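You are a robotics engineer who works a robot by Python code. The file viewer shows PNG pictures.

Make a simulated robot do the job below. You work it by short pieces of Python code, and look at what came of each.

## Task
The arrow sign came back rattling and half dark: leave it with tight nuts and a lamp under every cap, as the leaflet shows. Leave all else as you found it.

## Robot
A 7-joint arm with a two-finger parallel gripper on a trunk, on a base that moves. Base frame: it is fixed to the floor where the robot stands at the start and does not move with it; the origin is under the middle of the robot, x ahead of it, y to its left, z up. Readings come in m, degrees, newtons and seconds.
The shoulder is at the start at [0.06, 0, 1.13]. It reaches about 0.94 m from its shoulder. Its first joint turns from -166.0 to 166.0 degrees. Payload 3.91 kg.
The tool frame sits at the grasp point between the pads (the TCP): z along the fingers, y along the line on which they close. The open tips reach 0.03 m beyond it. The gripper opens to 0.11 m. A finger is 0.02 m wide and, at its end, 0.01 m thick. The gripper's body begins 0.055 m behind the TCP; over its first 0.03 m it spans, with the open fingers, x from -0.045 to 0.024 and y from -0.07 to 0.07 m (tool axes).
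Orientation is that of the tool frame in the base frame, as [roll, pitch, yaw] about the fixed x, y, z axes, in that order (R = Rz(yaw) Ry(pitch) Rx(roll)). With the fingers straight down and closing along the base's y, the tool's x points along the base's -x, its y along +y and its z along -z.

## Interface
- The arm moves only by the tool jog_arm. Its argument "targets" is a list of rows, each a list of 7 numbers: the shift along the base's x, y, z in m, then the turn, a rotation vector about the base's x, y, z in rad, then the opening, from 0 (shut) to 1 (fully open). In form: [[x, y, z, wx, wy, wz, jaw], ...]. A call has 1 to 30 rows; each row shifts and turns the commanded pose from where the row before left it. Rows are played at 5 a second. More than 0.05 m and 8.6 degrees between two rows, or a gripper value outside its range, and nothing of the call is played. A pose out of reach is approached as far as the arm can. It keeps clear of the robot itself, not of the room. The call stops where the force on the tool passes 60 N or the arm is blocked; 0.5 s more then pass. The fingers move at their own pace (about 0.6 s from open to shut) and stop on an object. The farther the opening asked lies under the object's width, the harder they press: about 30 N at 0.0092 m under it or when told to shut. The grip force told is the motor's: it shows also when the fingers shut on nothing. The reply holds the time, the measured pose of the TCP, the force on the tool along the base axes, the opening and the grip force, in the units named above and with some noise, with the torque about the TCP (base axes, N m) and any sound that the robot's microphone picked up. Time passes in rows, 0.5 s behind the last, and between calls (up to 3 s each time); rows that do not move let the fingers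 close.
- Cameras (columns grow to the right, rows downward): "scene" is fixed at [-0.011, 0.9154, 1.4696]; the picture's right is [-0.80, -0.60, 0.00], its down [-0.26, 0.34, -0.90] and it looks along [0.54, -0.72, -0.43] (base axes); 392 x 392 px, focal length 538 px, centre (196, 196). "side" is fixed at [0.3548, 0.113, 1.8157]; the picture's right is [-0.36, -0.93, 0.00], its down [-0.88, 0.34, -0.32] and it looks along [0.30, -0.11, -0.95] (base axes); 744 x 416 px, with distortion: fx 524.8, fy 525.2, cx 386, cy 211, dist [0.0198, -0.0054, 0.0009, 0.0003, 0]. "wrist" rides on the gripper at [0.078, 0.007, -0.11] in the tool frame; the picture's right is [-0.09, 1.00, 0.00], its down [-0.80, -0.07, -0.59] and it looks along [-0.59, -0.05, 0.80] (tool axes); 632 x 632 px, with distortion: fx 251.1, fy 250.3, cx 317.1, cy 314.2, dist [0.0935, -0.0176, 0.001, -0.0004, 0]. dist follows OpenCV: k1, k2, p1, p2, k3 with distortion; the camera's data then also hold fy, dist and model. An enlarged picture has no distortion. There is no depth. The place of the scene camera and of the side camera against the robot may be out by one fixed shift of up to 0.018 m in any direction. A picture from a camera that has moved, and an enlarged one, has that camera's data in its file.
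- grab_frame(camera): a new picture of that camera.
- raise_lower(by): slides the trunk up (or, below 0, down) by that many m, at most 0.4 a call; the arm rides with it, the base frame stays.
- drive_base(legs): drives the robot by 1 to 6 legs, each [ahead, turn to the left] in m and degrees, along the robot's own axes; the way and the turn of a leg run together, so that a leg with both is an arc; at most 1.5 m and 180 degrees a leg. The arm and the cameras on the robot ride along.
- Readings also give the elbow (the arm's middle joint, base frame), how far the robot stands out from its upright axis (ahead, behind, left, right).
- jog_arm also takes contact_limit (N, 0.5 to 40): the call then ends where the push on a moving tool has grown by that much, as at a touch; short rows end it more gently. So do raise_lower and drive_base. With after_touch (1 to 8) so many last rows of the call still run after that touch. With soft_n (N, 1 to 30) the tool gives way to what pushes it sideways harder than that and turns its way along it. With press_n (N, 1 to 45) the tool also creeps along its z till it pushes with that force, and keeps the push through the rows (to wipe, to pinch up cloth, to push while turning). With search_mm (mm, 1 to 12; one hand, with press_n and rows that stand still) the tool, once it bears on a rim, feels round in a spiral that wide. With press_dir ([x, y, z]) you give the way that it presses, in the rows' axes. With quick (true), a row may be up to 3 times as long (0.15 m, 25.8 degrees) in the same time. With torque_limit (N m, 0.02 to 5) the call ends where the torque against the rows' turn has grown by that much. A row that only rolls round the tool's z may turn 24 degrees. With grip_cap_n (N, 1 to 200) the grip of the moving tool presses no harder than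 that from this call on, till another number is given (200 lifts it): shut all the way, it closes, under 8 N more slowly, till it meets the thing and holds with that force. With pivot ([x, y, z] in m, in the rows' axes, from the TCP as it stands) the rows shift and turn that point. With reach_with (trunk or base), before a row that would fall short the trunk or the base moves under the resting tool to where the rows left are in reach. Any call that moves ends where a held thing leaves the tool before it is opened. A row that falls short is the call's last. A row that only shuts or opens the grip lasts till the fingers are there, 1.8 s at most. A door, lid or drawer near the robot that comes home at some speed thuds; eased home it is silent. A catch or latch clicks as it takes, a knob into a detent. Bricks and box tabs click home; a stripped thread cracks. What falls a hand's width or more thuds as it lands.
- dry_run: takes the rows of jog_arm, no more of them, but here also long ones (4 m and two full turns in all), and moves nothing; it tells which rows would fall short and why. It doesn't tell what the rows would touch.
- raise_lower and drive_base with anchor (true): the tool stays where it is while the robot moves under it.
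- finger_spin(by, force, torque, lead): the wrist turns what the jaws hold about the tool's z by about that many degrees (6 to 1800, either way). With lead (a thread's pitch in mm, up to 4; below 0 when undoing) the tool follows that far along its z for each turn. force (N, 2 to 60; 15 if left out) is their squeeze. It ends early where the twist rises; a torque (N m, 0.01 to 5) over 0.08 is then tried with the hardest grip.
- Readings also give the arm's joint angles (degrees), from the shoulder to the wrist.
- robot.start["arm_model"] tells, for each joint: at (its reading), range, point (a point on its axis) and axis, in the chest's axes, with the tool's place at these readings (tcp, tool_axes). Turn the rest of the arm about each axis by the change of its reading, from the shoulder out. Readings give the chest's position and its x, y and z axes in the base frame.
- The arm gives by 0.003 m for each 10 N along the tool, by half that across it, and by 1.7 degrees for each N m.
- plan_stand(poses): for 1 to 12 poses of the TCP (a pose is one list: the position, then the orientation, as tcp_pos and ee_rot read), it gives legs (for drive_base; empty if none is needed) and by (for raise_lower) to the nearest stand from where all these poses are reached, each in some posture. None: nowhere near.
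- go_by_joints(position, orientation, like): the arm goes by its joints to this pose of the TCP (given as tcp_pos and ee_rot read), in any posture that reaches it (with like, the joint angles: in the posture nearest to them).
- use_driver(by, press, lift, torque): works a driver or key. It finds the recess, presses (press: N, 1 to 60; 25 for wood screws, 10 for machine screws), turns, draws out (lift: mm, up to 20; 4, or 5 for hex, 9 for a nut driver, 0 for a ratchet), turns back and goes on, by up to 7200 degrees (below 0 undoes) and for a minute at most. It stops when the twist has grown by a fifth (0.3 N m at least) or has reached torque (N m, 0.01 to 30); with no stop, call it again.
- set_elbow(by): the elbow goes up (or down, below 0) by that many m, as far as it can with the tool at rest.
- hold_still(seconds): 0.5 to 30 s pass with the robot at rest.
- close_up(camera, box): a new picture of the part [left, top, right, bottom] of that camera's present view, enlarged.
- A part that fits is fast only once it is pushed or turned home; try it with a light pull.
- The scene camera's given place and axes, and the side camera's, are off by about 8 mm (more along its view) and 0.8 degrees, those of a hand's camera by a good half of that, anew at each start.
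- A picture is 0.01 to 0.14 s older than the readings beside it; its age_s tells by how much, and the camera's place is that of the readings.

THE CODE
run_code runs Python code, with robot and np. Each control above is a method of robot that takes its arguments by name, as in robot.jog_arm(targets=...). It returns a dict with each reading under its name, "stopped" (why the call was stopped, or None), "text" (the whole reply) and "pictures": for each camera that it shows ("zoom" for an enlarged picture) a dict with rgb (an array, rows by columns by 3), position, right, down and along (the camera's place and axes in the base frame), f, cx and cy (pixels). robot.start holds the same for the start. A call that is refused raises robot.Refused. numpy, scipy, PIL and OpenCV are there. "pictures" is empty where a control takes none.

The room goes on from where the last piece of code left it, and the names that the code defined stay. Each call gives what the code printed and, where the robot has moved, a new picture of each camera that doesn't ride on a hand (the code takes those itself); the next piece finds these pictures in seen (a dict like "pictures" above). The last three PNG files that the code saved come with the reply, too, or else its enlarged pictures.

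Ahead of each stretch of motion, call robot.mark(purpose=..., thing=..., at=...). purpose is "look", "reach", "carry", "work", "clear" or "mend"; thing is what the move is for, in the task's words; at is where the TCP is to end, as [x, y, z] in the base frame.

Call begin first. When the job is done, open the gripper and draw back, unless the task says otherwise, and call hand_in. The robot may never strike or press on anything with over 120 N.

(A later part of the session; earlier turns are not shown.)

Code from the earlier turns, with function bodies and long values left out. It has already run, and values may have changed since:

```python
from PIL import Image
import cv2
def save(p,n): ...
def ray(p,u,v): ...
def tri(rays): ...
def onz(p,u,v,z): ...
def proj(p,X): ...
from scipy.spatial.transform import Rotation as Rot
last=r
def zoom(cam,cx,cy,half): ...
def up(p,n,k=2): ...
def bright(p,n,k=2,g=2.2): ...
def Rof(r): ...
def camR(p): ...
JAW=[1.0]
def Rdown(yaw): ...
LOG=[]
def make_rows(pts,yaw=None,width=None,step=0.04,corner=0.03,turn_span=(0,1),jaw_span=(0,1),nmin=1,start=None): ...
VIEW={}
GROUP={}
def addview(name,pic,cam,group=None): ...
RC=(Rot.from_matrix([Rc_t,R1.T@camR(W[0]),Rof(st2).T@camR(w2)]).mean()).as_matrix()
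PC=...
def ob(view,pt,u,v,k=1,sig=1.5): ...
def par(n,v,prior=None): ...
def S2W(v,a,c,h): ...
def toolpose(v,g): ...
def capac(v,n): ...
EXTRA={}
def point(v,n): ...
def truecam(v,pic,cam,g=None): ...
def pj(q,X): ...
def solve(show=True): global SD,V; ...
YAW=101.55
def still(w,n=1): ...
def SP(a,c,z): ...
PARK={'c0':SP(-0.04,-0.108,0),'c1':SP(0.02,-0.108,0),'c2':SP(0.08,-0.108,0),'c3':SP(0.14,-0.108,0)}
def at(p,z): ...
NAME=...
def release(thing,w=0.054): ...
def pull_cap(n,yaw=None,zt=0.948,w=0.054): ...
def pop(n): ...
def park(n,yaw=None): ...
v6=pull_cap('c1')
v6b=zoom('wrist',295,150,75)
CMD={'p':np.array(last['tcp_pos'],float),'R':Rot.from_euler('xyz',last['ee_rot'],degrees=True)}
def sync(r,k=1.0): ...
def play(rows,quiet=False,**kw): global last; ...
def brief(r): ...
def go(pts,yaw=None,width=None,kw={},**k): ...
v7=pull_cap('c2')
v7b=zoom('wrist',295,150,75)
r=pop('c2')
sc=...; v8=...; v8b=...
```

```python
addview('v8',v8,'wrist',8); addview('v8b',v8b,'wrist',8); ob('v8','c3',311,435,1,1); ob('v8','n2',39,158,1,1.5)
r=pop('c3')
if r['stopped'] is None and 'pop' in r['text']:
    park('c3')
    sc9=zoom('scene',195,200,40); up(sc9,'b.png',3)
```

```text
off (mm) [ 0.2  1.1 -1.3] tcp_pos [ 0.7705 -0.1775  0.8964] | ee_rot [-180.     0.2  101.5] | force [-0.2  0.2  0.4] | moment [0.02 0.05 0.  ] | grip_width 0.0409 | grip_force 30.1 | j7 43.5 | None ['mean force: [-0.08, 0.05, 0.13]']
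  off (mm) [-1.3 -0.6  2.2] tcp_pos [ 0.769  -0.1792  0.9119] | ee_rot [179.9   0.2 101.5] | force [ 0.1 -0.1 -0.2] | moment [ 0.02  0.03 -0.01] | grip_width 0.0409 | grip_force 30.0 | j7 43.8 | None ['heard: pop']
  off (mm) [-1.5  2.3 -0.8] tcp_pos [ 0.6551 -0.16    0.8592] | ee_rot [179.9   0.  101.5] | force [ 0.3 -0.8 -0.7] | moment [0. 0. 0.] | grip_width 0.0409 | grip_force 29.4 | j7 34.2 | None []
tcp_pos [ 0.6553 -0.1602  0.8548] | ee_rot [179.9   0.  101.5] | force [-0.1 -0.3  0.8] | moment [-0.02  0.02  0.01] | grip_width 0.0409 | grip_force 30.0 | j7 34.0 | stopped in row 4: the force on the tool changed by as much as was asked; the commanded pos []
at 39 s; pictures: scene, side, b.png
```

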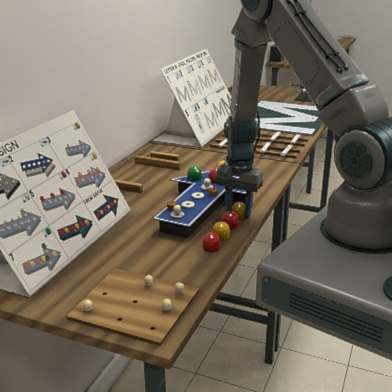

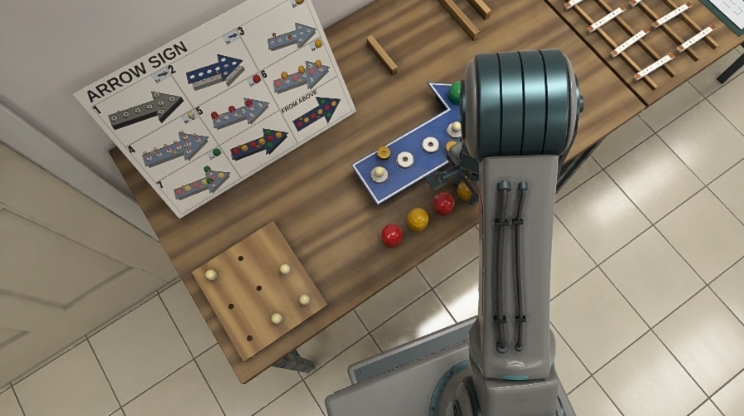

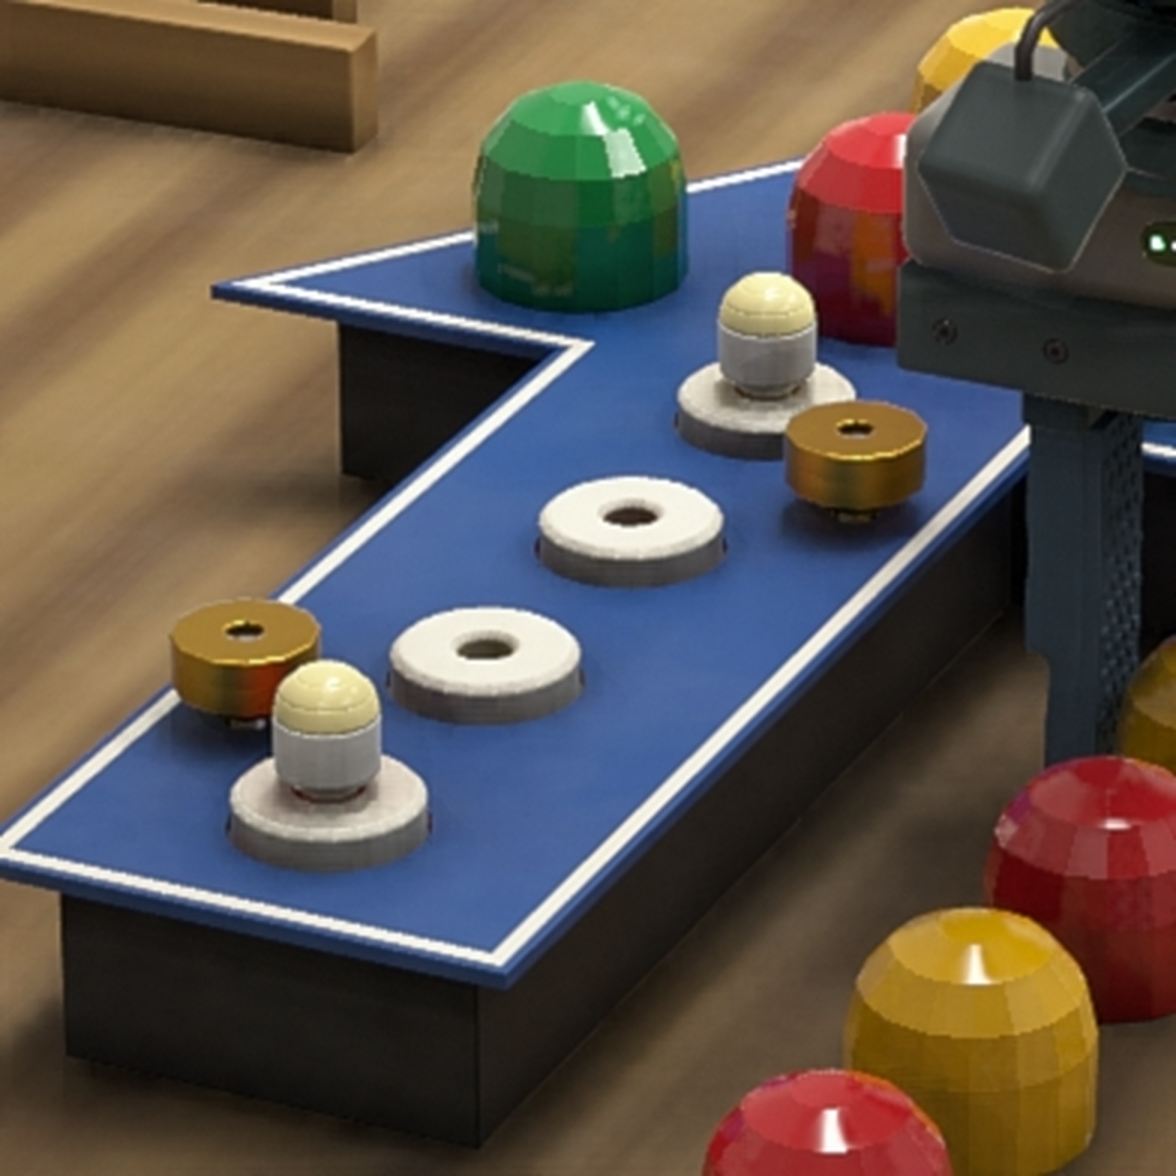

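```python
addview('sc9',sc9,'scene')
ob('sc9','tailN',499,969,3,1);ob('sc9','n1',244,630,3,1);ob('sc9','n2',855,429,3,1);ob('sc9','gF',580,94,3,1.5);ob('sc9','innF',595,342,3,1.5)
par('hs',0.007)
for n in NAME: EXTRA['s'+n]=(lambda v,n=n:S2W(v,*capac(v,n),v['hs'][0]))
ob('sc9','sc1',486,647,3,.7);ob('sc9','sc2',631,515,3,.7)
solve(False)
for k in ['wrist','sign','pitch','hcap','hs','n1','n2','c45','g','ztray']: print(k,V[k],SD[k])
def rect(q,c,half=0.025,n=600):
    g=np.linspace(-half,half,n); t=V['sign'][2]
    ea=np.array([np.cos(t),np.sin(t),0]); ec=np.array([-np.sin(t),np.cos(t),0])
    X=np.asarray(c)+g[None,:,None]*ec+g[:,None,None]*ea
    uv=pj(q,X).astype(np.float32); return cv2.remap(q['rgb'],uv[...,0],uv[...,1],cv2.INTER_CUBIC)
def rings(im,rs,half=0.025):
    im=im.copy(); n=im.shape[0]; c=(n-1)/2
    for r_ in rs: cv2.circle(im,(int(c*16),int(c*16)),int(r_/half*c*16),(0,255,0),1,cv2.LINE_AA,4)
    cv2.drawMarker(im,(n//2,n//2),(255,0,0),cv2.MARKER_CROSS,20); return im
def cam(n): return truecam(V,*VIEW[n])
Image.fromarray(np.hstack([rings(rect(cam('v7b'),point(V,'sc1')),[.006,.0165]),rings(rect(cam('v8b'),point(V,'sc2')),[.006,.0165])])).save('a.png')
Image.fromarray(np.hstack([rings(rect(cam('v2b'),point(V,'n1')),[.0035,.013]),rings(rect(cam('v7'),point(V,'n2')),[.0035,.013])])).save('b.png')
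q=cam('sc9'); K=6; im=cv2.resize(q['rgb'],None,fx=K,fy=K,interpolation=cv2.INTER_CUBIC)
def circ(q,im,c,r_,K,col=(0,255,0)):
    a=np.linspace(0,2*np.pi,80); uv=(pj(q,np.asarray(c)+r_*np.stack([np.cos(a),np.sin(a),0*a],1))+.5)*K-.5
    cv2.polylines(im,[(uv*16).astype(np.int32)],True,col,1,cv2.LINE_AA,4)
circ(q,im,point(V,'n2'),.0128,K);circ(q,im,point(V,'n2')-[0,0,.011],.0128,K);circ(q,im,point(V,'sc2'),.0155,K);circ(q,im,point(V,'sc2')-[0,0,V['hs'][0]],.0165,K)
for h in (.004,.014,.0235): circ(q,im,point(V,'sc3')+[0,0,h],.009 if h<.02 else .001,K)
Image.fromarray(im[480:1250,1000:1950]).save('c.png')
```

```text
rms 0.6019270610060089
  big ('zB', 'gF') [3.0389 1.9502]
  big ('v1a', 'gN') [ 2.0264 -3.6572]
  big ('zB', 'gN') [ 3.5966 -1.3848]
  big ('v3', 'n1') [ 3.1889 -1.5012]
wrist [-0.0053  0.0005  0.0004 -0.015   0.0024 -0.0008] [0.0004 0.0004 0.0009 0.0024 0.0025 0.0014]
sign [ 0.7346 -0.0036 -1.3705  0.8631] [0.0003 0.0004 0.0018 0.0009]
pitch [0.0597] [0.0002]
hcap [0.0377] [0.0004]
hs [0.0066] [0.0004]
n1 [0.0294 0.0308 0.0179] [0.0003 0.0002 0.0005]
n2 [ 0.1493 -0.0307  0.0165] [0.0005 0.0002 0.0004]
c45 [0.2377 0.2975] [0.0009 0.0011]
g [0.2286 0.0617] [0.0007 0.0004]
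ztray [0.8311] [0.0013]
at 39 s; pictures: a.png, b.png, c.png
```

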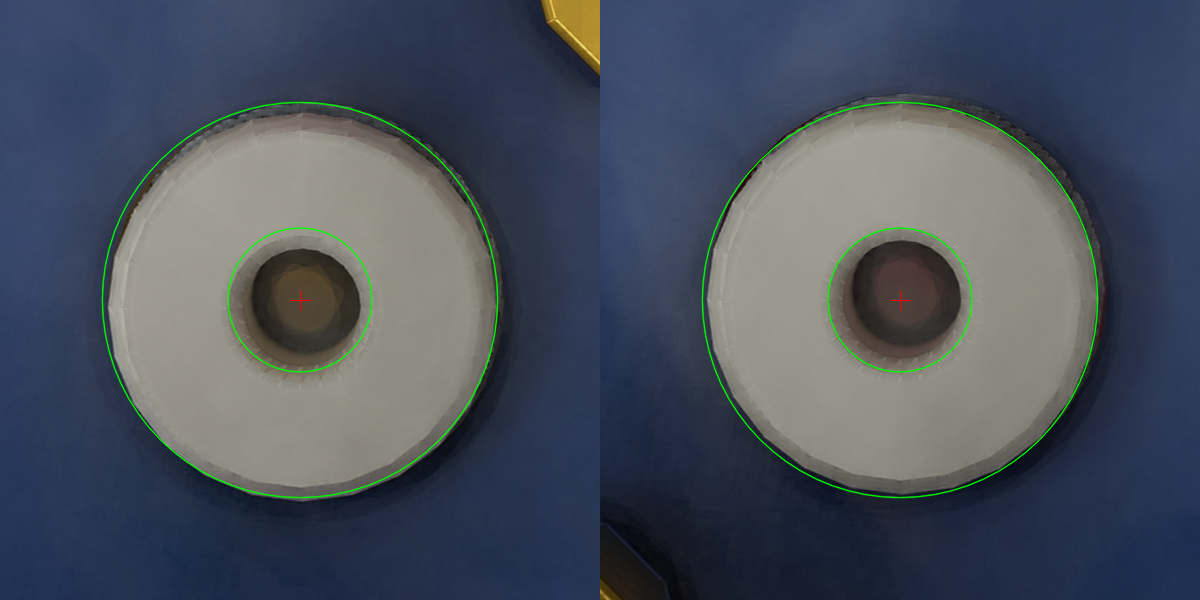

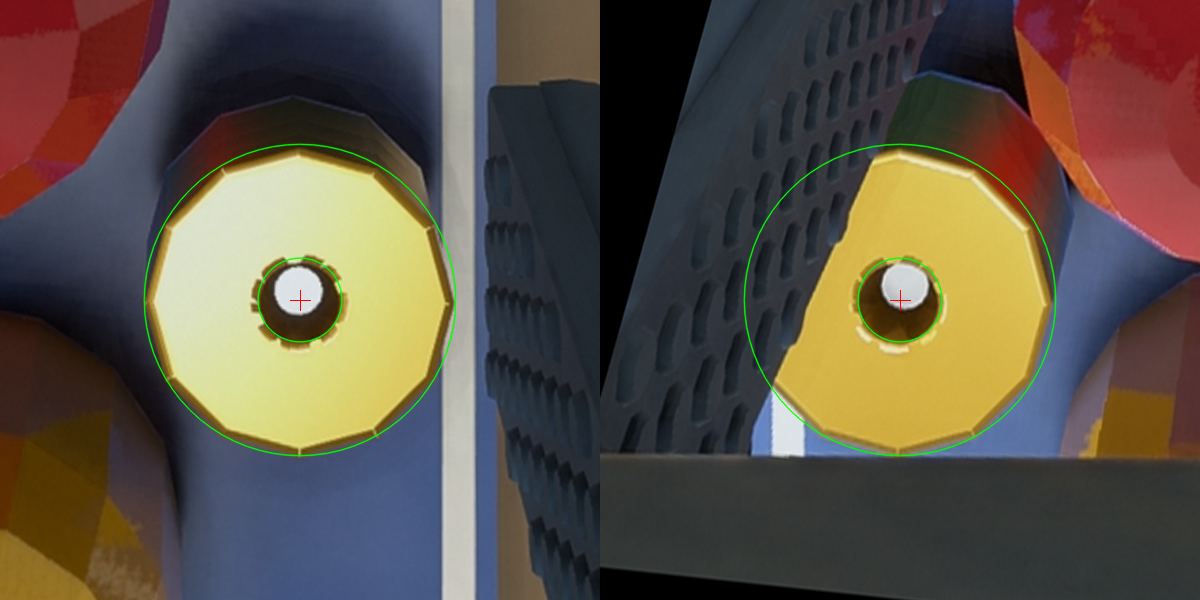

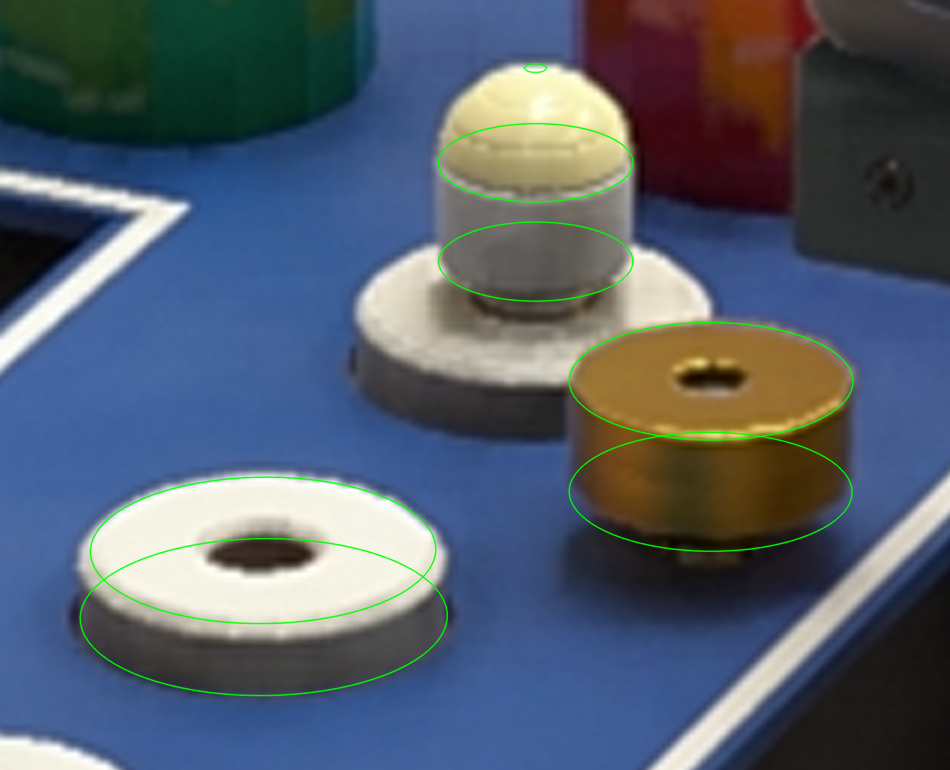

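```python
release(NAME['c3'])
N2=point(V,'n2'); ZP=V['sign'][3]; ZN=ZP+0.0085+0.03
robot.mark(purpose='reach',thing='near nut',at=at(N2,ZN))
cur=CMD['p'].copy()
go([at(cur,0.93),at(N2,0.93),at(N2,ZN)],YAW,0.034,corner=0.018,step=0.025,jaw_span=(0.4,0.75))
print(N2,ZN)
v10=zoom('wrist',312,280,55); sc10=zoom('scene',208,187,33)
addview('v10',v10,'wrist',10)
bright(v10,'a.png',1.5,1.4); up(sc10,'b.png',3)
```

```text
off (mm) [ 1.1 -0.7 -0.1] tcp_pos [ 0.7353 -0.1567  0.9015] | ee_rot [-179.6   -0.1  101.5] | force [0.4 0.4 0.5] | moment [-0.02  0.02 -0.03] | grip_width 0.0334 | grip_force 0.2 | j7 42.8 | None []
[ 0.7342 -0.156   0.8796] 0.9015999834401067
at 42 s; pictures: scene, side, a.png, b.png
```

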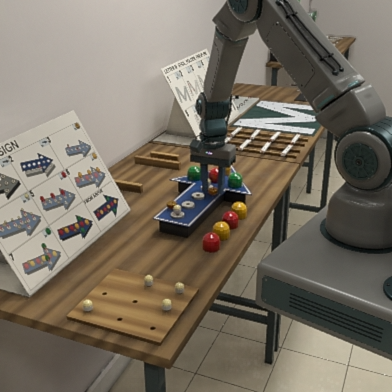

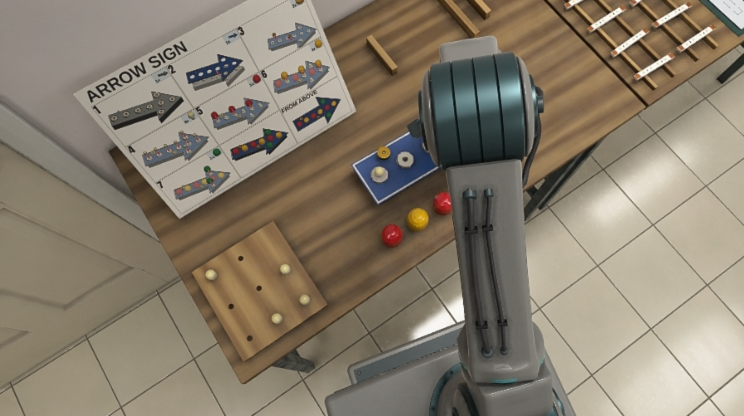

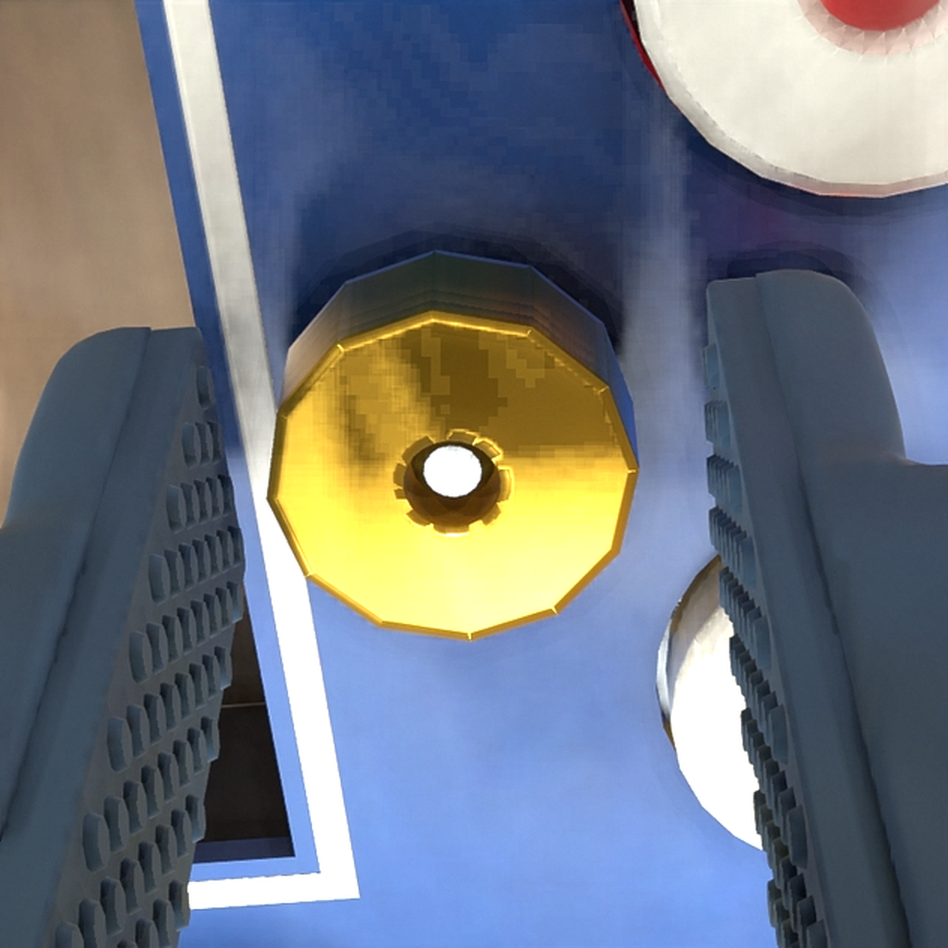

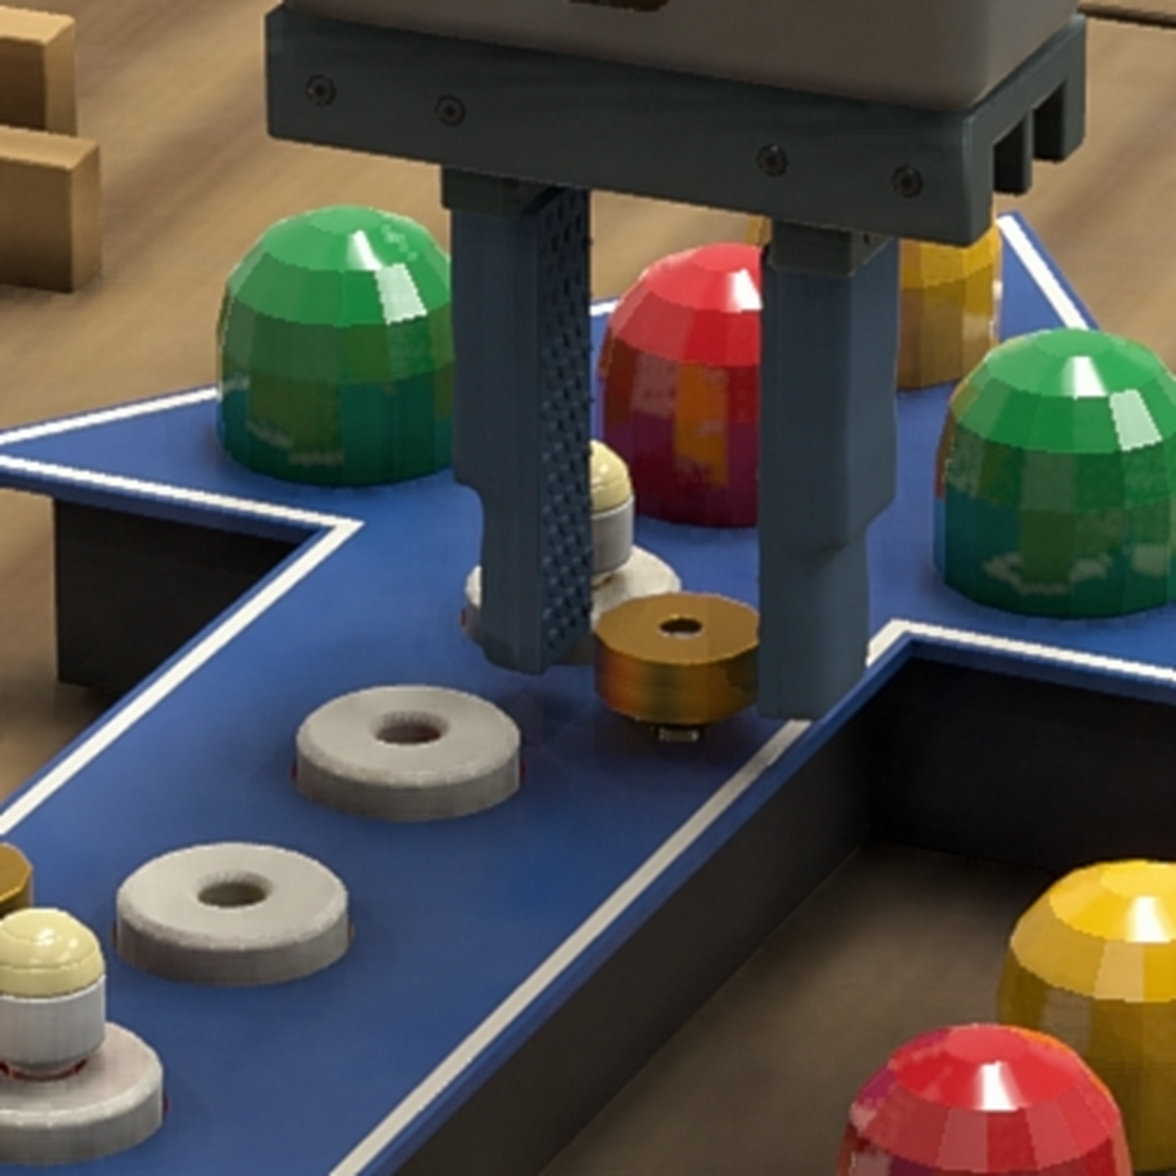

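```python
addview('sc10',sc10,'scene')
ob('v10','n2',454,482,1.5,1); ob('v10','innN',359,897,1.5,1)
for sx,sy,u,v in [(1,1,706,281),(1,-1,197,326)]: ob('v10',('F',10,sx,sy,.0334),u,v,1.5)
ob('sc10','n2',681,627,3,.7);ob('sc10','sc2',411,728,3,.7);ob('sc10','sc1',234,889,3,.7);ob('sc10','innF',363,522,3,1);ob('sc10','innN',897,620,3,1);ob('sc10',('F',10,1,1,.0334),541,673,3,1);ob('sc10','gN',1078,343,3,1.5);ob('sc10','gF',348,220,3,1.5)
solve(False)
for k in ['wrist','sign','pitch','hcap','hs','n1','n2','c45','g','ztray','fin']: print(k,V[k],SD[k])
Rt,t=toolpose(V,10); print('nut in tool',Rt.T@(point(V,'n2')-t),'nut',point(V,'n2'),'tcp',t, 'tips',t+Rt[:,2]*.03)
```

```text
rms 0.6314088193855542
  big ('v1a', 'gN') [ 1.658  -4.3715]
  big ('zB', 'gN') [ 3.8273 -1.1415]
  big ('v3', 'n1') [ 3.4098 -1.5724]
  big ('v10', ('F', 10, 1, -1, 0.0334)) [ 3.529  -0.0395]
wrist [-0.005   0.0009  0.     -0.0132  0.0023 -0.0002] [0.0004 0.0004 0.0008 0.0021 0.0023 0.0013]
sign [ 0.7347 -0.0036 -1.3695  0.863 ] [0.0003 0.0004 0.0017 0.0008]
pitch [0.0598] [0.0001]
hcap [0.0377] [0.0003]
hs [0.0068] [0.0003]
n1 [0.0293 0.0308 0.0179] [0.0003 0.0002 0.0005]
n2 [ 0.1494 -0.0308  0.0167] [0.0004 0.0002 0.0003]
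c45 [0.2382 0.2981] [0.0009 0.001 ]
g [0.229  0.0619] [0.0006 0.0003]
ztray [0.8309] [0.0013]
fin [0.0096 0.0008 0.03  ] [0.0001 0.0001 0.0007]
nut in tool [-0.0006 -0.0009  0.0234] nut [ 0.7343 -0.1561  0.8797] tcp [ 0.7352 -0.1554  0.9031] tips [ 0.735  -0.1554  0.8731]
at 42 s; pictures: none, as the robot has not moved
```

```python
for g in GROUP: print(g,GROUP[g][1],Rot.from_matrix(GROUP[g][0]).as_euler('xyz',degrees=True),V['g%s'%g][:3]*1000)
for i in range(3):
    p=robot.grab_frame(camera='wrist')['pictures']['wrist']; Rt=camR(p)@RC.T; print(p['position']-Rt@PC,Rot.from_matrix(Rt).as_euler('xyz',degrees=True))
for l in LOG: print(l['tcp_pos'],l['ee_rot'])
```

```text
0 [ 0.3624 -0.1369  1.0566] [ 179.9648    0.0606 -179.9916] [0.0451 0.0009 0.037 ]
1 [ 0.576  -0.1392  1.0569] [-179.9945    0.0816  179.7721] [-0.0441  0.236  -0.1908]
2 [ 0.7477 -0.0067  0.9457] [-179.6705   -0.1429  101.7187] [-0.1765 -0.2083  0.2497]
3 [ 0.7339 -0.0029  0.8984] [179.5928  -0.0331 101.6028] [0.63   0.1577 0.0267]
6 [ 0.747  -0.0611  0.8983] [-179.901    -0.1104  101.6533] [-0.1699 -0.2534 -0.0132]
7 [ 0.7577 -0.1197  0.9004] [179.7746   0.3615 101.4629] [-0.1504  1.284  -0.5463]
8 [ 0.7697 -0.176   0.8976] [179.9773   0.1725 101.5219] [ 0.4634 -0.8465  0.3005]
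10 [ 0.7357 -0.1553  0.903 ] [-179.696    -0.0973  101.5451] [-0.4868 -0.0377  0.0633]
[ 0.7357 -0.1553  0.903 ] [-179.696    -0.0973  101.5451]
[ 0.7357 -0.1553  0.903 ] [-179.696    -0.0973  101.5451]
[ 0.7357 -0.1553  0.903 ] [-179.696    -0.0973  101.5451]
[0.7478, -0.0062, 0.9451] [-179.7, 0.0, 101.6]
[0.7348, -0.004, 0.898] [179.7, 0.0, 101.7]
[0.7347, -0.0041, 0.898] [179.7, 0.0, 101.7]
[0.7359, -0.004, 0.9094] [179.7, 0.1, 101.6]
[0.6202, 0.0155, 0.8638] [-179.9, -0.1, 101.6]
[0.6195, 0.0147, 0.8542] [-179.9, -0.1, 101.6]
[0.6197, 0.0146, 0.8538] [-179.9, -0.1, 101.6]
[0.7471, -0.062, 0.8956] [-179.9, -0.2, 101.6]
[0.7469, -0.062, 0.8959] [-179.9, -0.2, 101.6]
[0.7467, -0.0628, 0.9098] [-179.9, -0.2, 101.6]
[0.6341, -0.0444, 0.8592] [179.8, 0.0, 101.5]
[0.6329, -0.0456, 0.8539] [179.8, 0.0, 101.5]
[0.6329, -0.0456, 0.8537] [179.8, 0.0, 101.5]
[0.7583, -0.1194, 0.8999] [179.9, 0.3, 101.5]
[0.7586, -0.1192, 0.9] [179.8, 0.3, 101.6]
[0.7564, -0.1192, 0.9121] [179.9, 0.3, 101.5]
[0.6448, -0.1024, 0.8587] [179.8, 0.3, 101.6]
[0.645, -0.102, 0.8572] [179.8, 0.3, 101.6]
[0.645, -0.102, 0.8571] [179.9, 0.3, 101.6]
[0.7705, -0.1778, 0.8963] [-180.0, 0.2, 101.5]
[0.7705, -0.1775, 0.8964] [-180.0, 0.2, 101.5]
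[0.769, -0.1792, 0.9119] [179.9, 0.2, 101.5]
[0.6551, -0.16, 0.8592] [179.9, 0.0, 101.5]
[0.6553, -0.1602, 0.8548] [179.9, 0.0, 101.5]
[0.6556, -0.1605, 0.8545] [179.9, 0.0, 101.5]
[0.7353, -0.1567, 0.9015] [-179.6, -0.1, 101.5]
at 42 s; pictures: none, as the robot has not moved
```

```python
def nudge(d,quiet=False,**kw): return play([[*map(float,d),0,0,0,JAW[0]]],quiet=quiet,**kw)
def spin(**kw):
    global last
    r=robot.finger_spin(**kw); last=r; JAW[0]=r['grip_width']/0.11; brief(r); return r
robot.mark(purpose='work',thing='near nut: screw it down',at=at(N2,ZN))
nudge([-0.0007,-0.0007,-0.0015])
spin(by=360,force=15)
v11=zoom('wrist',312,280,55); sc11=zoom('scene',208,187,33)
bright(v11,'a.png',1.5,1.4); up(sc11,'b.png',3); print(last['clock'])
```

```text
off (mm) [1.1 0.3 0.2] tcp_pos [ 0.7348 -0.1565  0.9003] | ee_rot [-179.6   -0.1  101.5] | force [ 0.9 -1.   0.2] | moment [ 0.   -0.02  0.01] | grip_width 0.0334 | grip_force 0.0 | j7 42.6 | None []
tcp_pos [ 0.7346 -0.1574  0.9003] | ee_rot [180.    0.  101.6] | force [0.1 0.3 0.5] | moment [0.02 0.02 0.01] | grip_width 0.0402 | grip_force 0.0 | j7 42.2 | None ['mean force: [-0.19, 0.07, 0.15]', 'fingers rolled: 360.0', 'strokes: 4']
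69.1
at 69 s; pictures: scene, side, a.png, b.png
```

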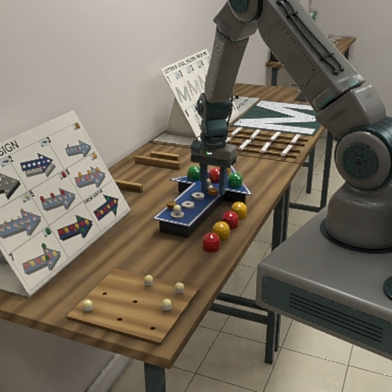

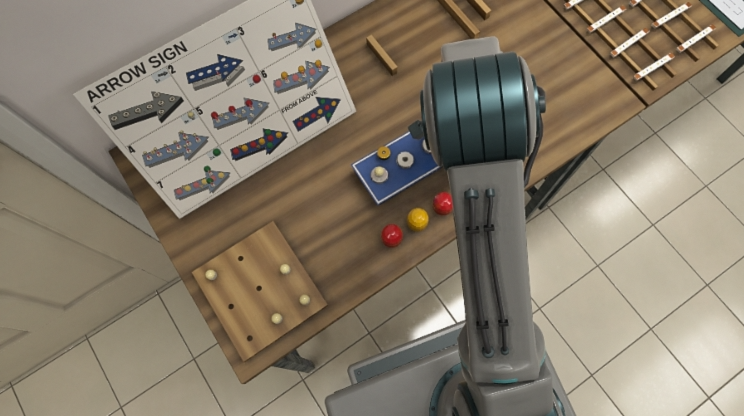

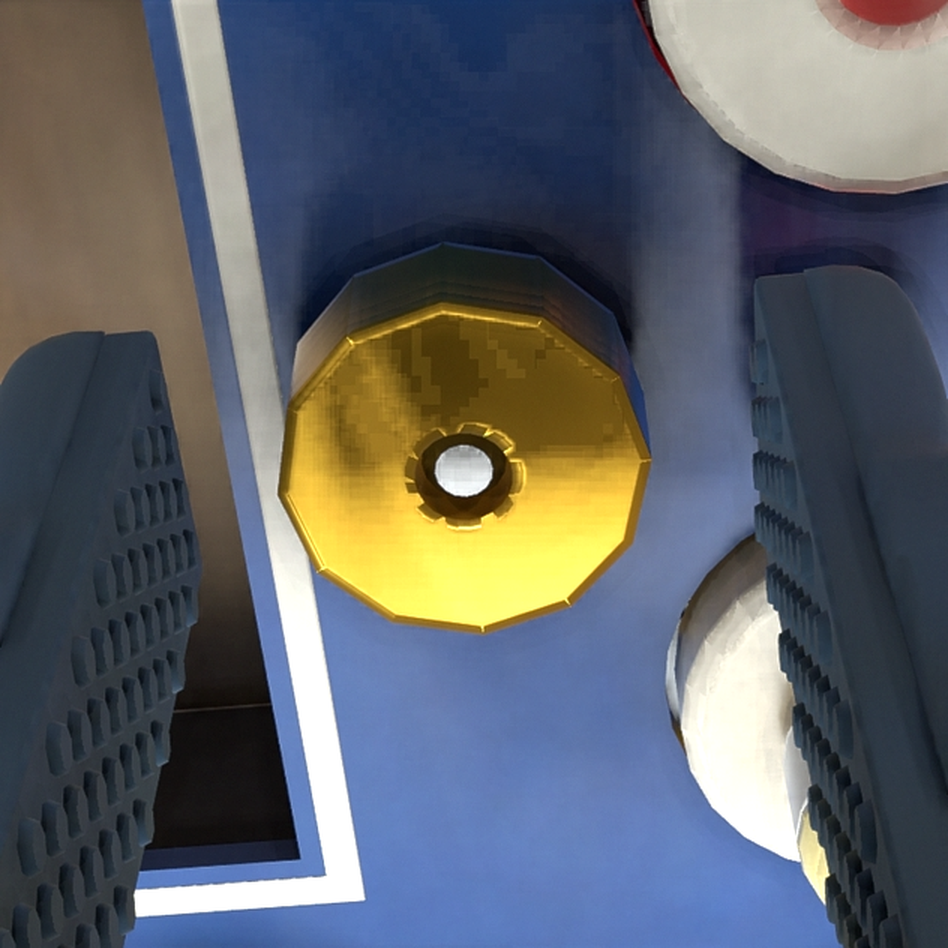

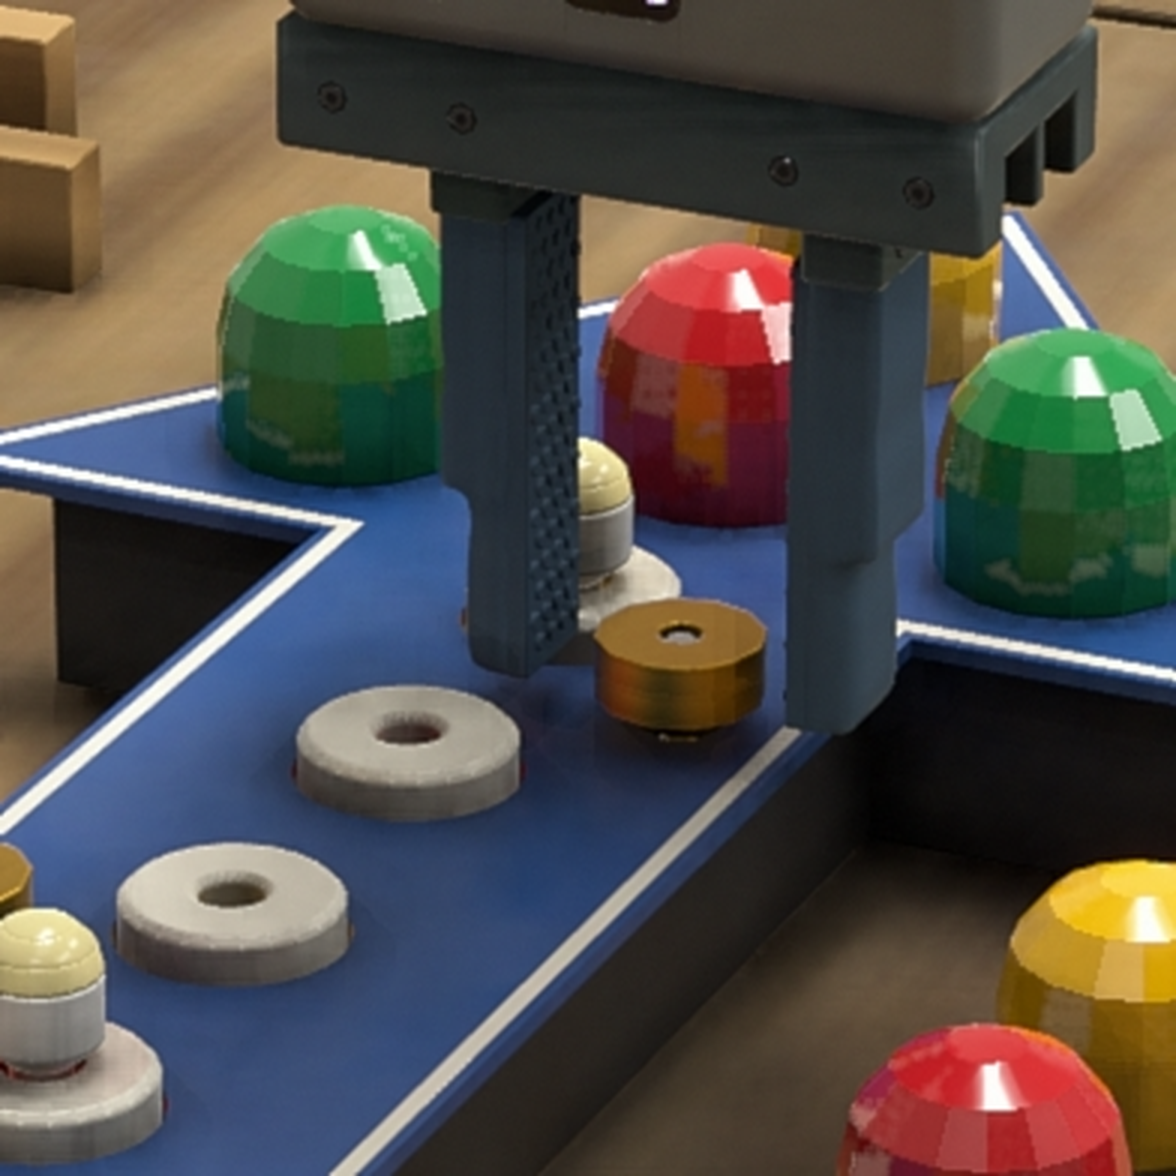

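```python
import time
def shift(a,b,box,m=14):
    l,t,r_,bt=box; K=6
    A=cv2.resize(a['rgb'],None,fx=K,fy=K,interpolation=cv2.INTER_CUBIC);B=cv2.resize(b['rgb'],None,fx=K,fy=K,interpolation=cv2.INTER_CUBIC)
    f=lambda x:int(x*K/3)
    T=A[f(t):f(bt),f(l):f(r_)]; S=B[f(t)-m*K:f(bt)+m*K,f(l)-m*K:f(r_)+m*K]
    res=cv2.matchTemplate(S,T,cv2.TM_SQDIFF); y,x=np.unravel_index(res.argmin(),res.shape); return (x-m*K)/K,(y-m*K)/K
q=cam('sc10'); ppm=(pj(q,N2-[0,0,.001])-pj(q,N2)); print('px per mm down',ppm)
print(shift(sc10,sc11,(690,585,750,615)),shift(sc10,sc11,(605,705,650,730)),shift(sc10,sc11,(300,690,520,820)))
K=8; im=cv2.resize(sc11['rgb'],None,fx=K,fy=K,interpolation=cv2.INTER_CUBIC)
nb=N2.copy(); nb[2]=V['sign'][3]
for h,c in ((0,(255,0,0)),(.0055,(0,255,0)),(.0155,(0,255,0))): circ(q,im,nb+[0,0,h],.0127,K,c)
circ(q,im,nb,.0035,K,(255,255,0))
Image.fromarray(im[1450:2150,1350:2300]).save('c.png')
```

```text
px per mm down [-0.0087  2.0372]
(np.float64(0.0), np.float64(2.0)) (np.float64(-0.5), np.float64(1.6666666666666667)) (np.float64(0.0), np.float64(0.0))
at 69 s; pictures: c.png
```

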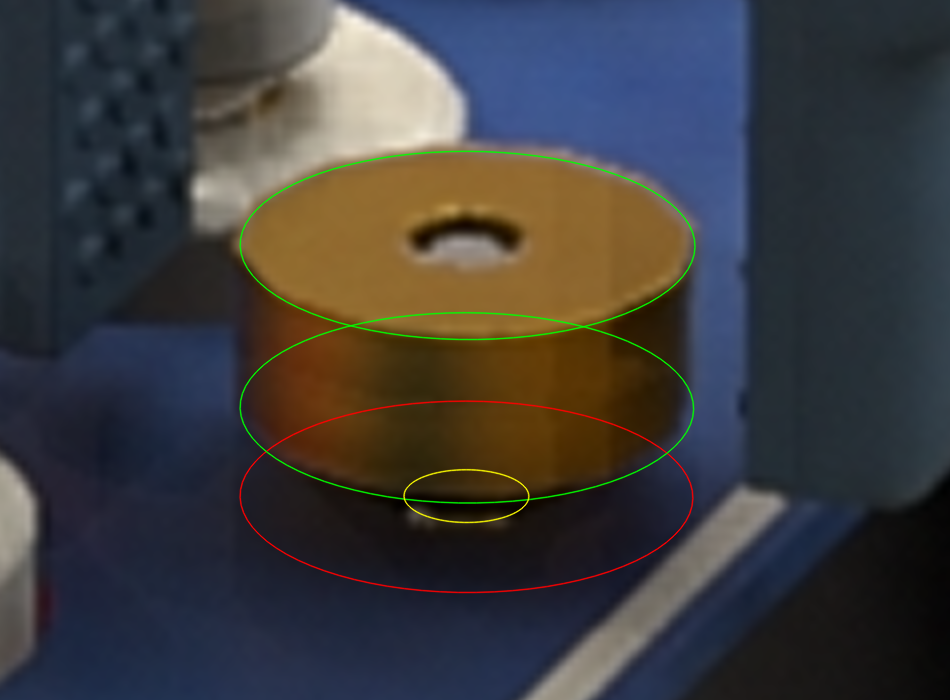

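```python
addview('v11',v11,'wrist',11); addview('sc11',sc11,'scene')
par('n2b',0.0157); EXTRA['n2b']=lambda v:S2W(v,v['n2'][0],v['n2'][1],v['n2b'][0])
ob('v11','n2b',465,476,1.5,1); ob('v11','innN',365,900,1.5,1); ob('sc11','n2b',680,633,3,.7)
for sx,sy,u,v in [(1,1,753,277),(1,-1,154,331)]: ob('v11',('F',11,sx,sy,.0402),u,v,1.5)
ob('sc11',('F',11,1,1,.0402),527,678,3,1)
for g in GROUP: par('g%s'%g,np.zeros(6),[.0009]*3+[.0015]*3)
solve(False)
for k in ['wrist','sign','pitch','hcap','hs','n1','n2','n2b','c45','g','ztray','fin']: print(k,V[k],SD[k])
for g in (10,11):
    Rt,t=toolpose(V,g); print('nut in tool',Rt.T@(point(V,'n2b')-t),'tcp',t,'tips over plate',(t+Rt[:,2]*V['fin'][2])[2]-V['sign'][3])
print(CMD['p'])
```

```text
rms 0.6048541434885196
  big ('v1a', 'gN') [ 1.4807 -4.2411]
  big ('zB', 'gN') [ 3.6941 -1.153 ]
  big ('v10', ('F', 10, 1, -1, 0.0334)) [3.3356 0.0888]
wrist [-0.0049  0.0011  0.0001 -0.0121  0.0013  0.0008] [0.0005 0.0004 0.0008 0.0024 0.0031 0.0015]
sign [ 0.7347 -0.0037 -1.3705  0.863 ] [0.0004 0.0005 0.002  0.0009]
pitch [0.0598] [0.0002]
hcap [0.0377] [0.0003]
hs [0.0068] [0.0003]
n1 [0.0294 0.0308 0.0179] [0.0003 0.0002 0.0005]
n2 [ 0.1495 -0.0309  0.0166] [0.0005 0.0002 0.0003]
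n2b [0.0158] [0.0004]
c45 [0.2382 0.2981] [0.001  0.0012]
g [0.229  0.0619] [0.0007 0.0003]
ztray [0.8308] [0.0013]
fin [0.0097 0.0008 0.03  ] [0.0001 0.0001 0.0007]
nut in tool [-0.0006 -0.0009  0.0242] tcp [ 0.7351 -0.1555  0.903 ] tips over plate 0.010055952571938365
nut in tool [0.0003 0.     0.0224] tcp [ 0.7343 -0.1566  0.9012] tips over plate 0.0082649614873056
[ 0.7339 -0.1568  0.9001]
at 69 s; pictures: none, as the robot has not moved
```

```python
t_=time.time(); spin(by=1440,force=15); print(time.time()-t_)
v12=zoom('wrist',312,280,55); sc12=zoom('scene',208,187,33)
bright(v12,'a.png',1.5,1.4); up(sc12,'b.png',3); print(last['clock'])
print(shift(sc11,sc12,(690,592,750,622)),shift(sc11,sc12,(300,690,520,820)))
```

```text
tcp_pos [ 0.7345 -0.1571  0.9   ] | ee_rot [-179.7   -0.4   62.8] | force [ 1.3 -0.4 -0.7] | moment [0.03 0.03 0.  ] | grip_width 0.0392 | grip_force 0.0 | j7 70.8 | it turns too hard, or the strokes slip, at about 0.26 N m ['mean force: [0.08, 0.02, 0.14]', 'fingers rolled: 805.0', 'strokes: 8', 'stopped: it turns too hard, or the strokes slip, at about 0.26 N m']
80.30973029136658
128.0
(np.float64(-12.0), np.float64(12.666666666666666)) (np.float64(0.16666666666666666), np.float64(0.0))
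at 128 s; pictures: scene, side, a.png, b.png
```

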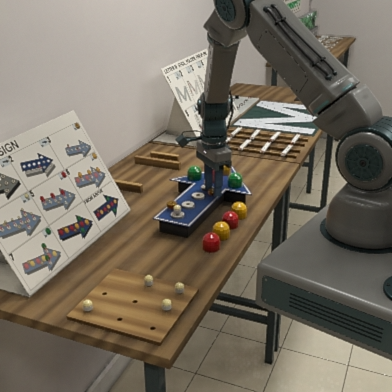

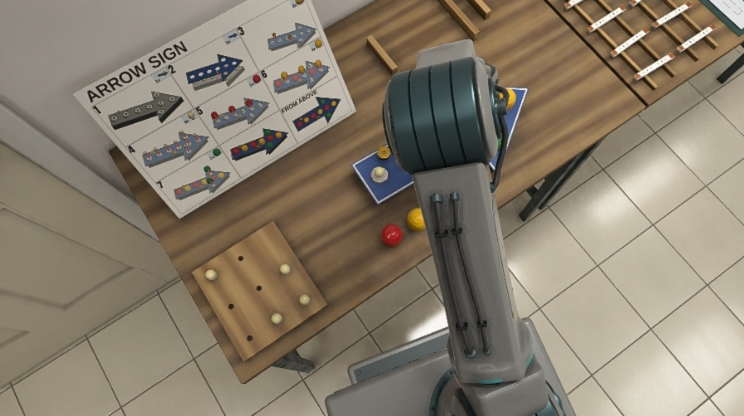

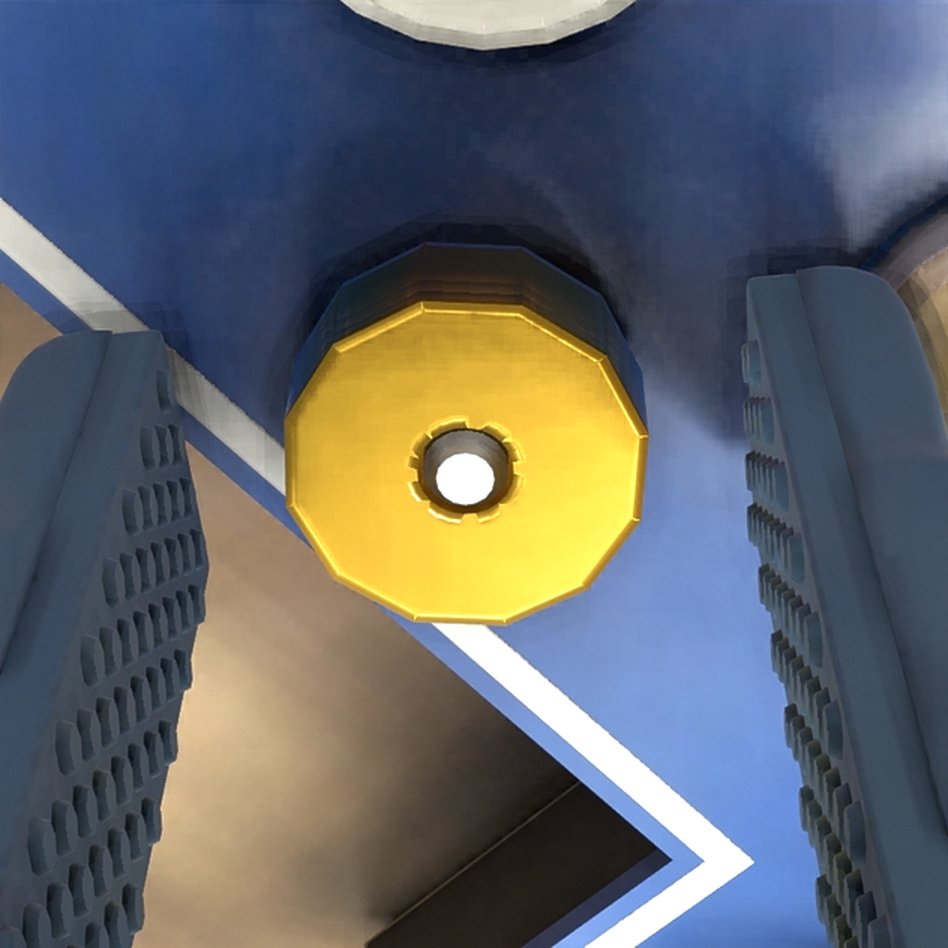

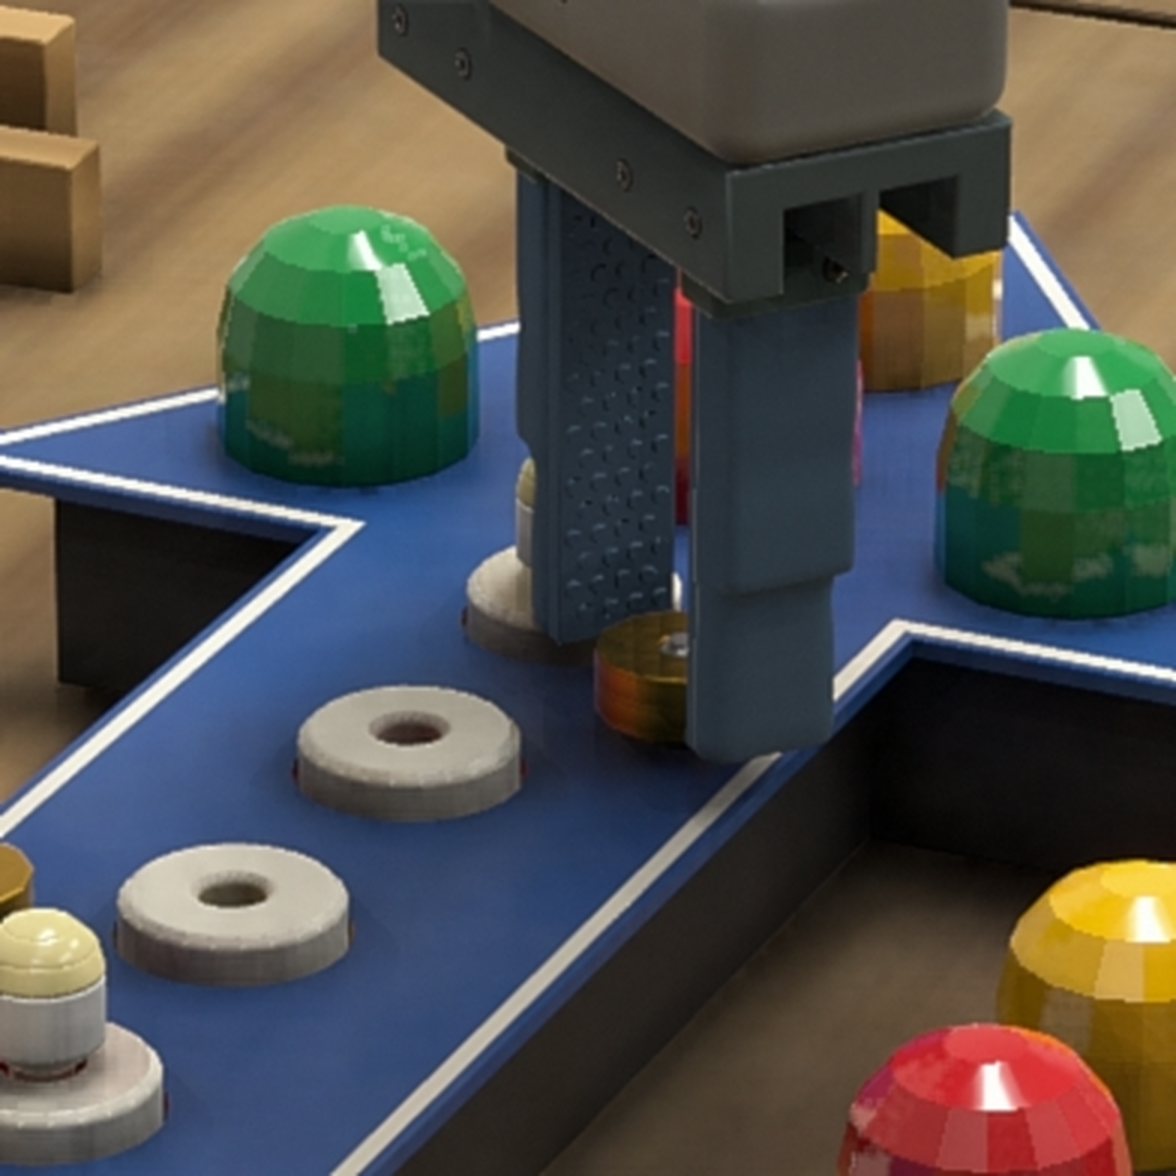

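```python
z1=robot.close_up(camera='side',box=[240,0,364,70])['pictures']['zoom']; up(z1,'a.png',2)
z2=robot.close_up(camera='side',box=[190,95,314,165])['pictures']['zoom']; up(z2,'b.png',2)
def crop(p,box,K,g=1.0):
    a=np.clip(255*(p['rgb']/255.)**(1/g),0,255).astype(np.uint8); l,t,r_,b=box
    return cv2.resize(a[t:b,l:r_],None,fx=K,fy=K,interpolation=cv2.INTER_CUBIC)
Image.fromarray(np.hstack([crop(x,(190,185,265,265),6,2.0) for x in (sc10,sc11,sc12)])).save('c.png')
```

```text
at 128 s; pictures: a.png, b.png, c.png
```

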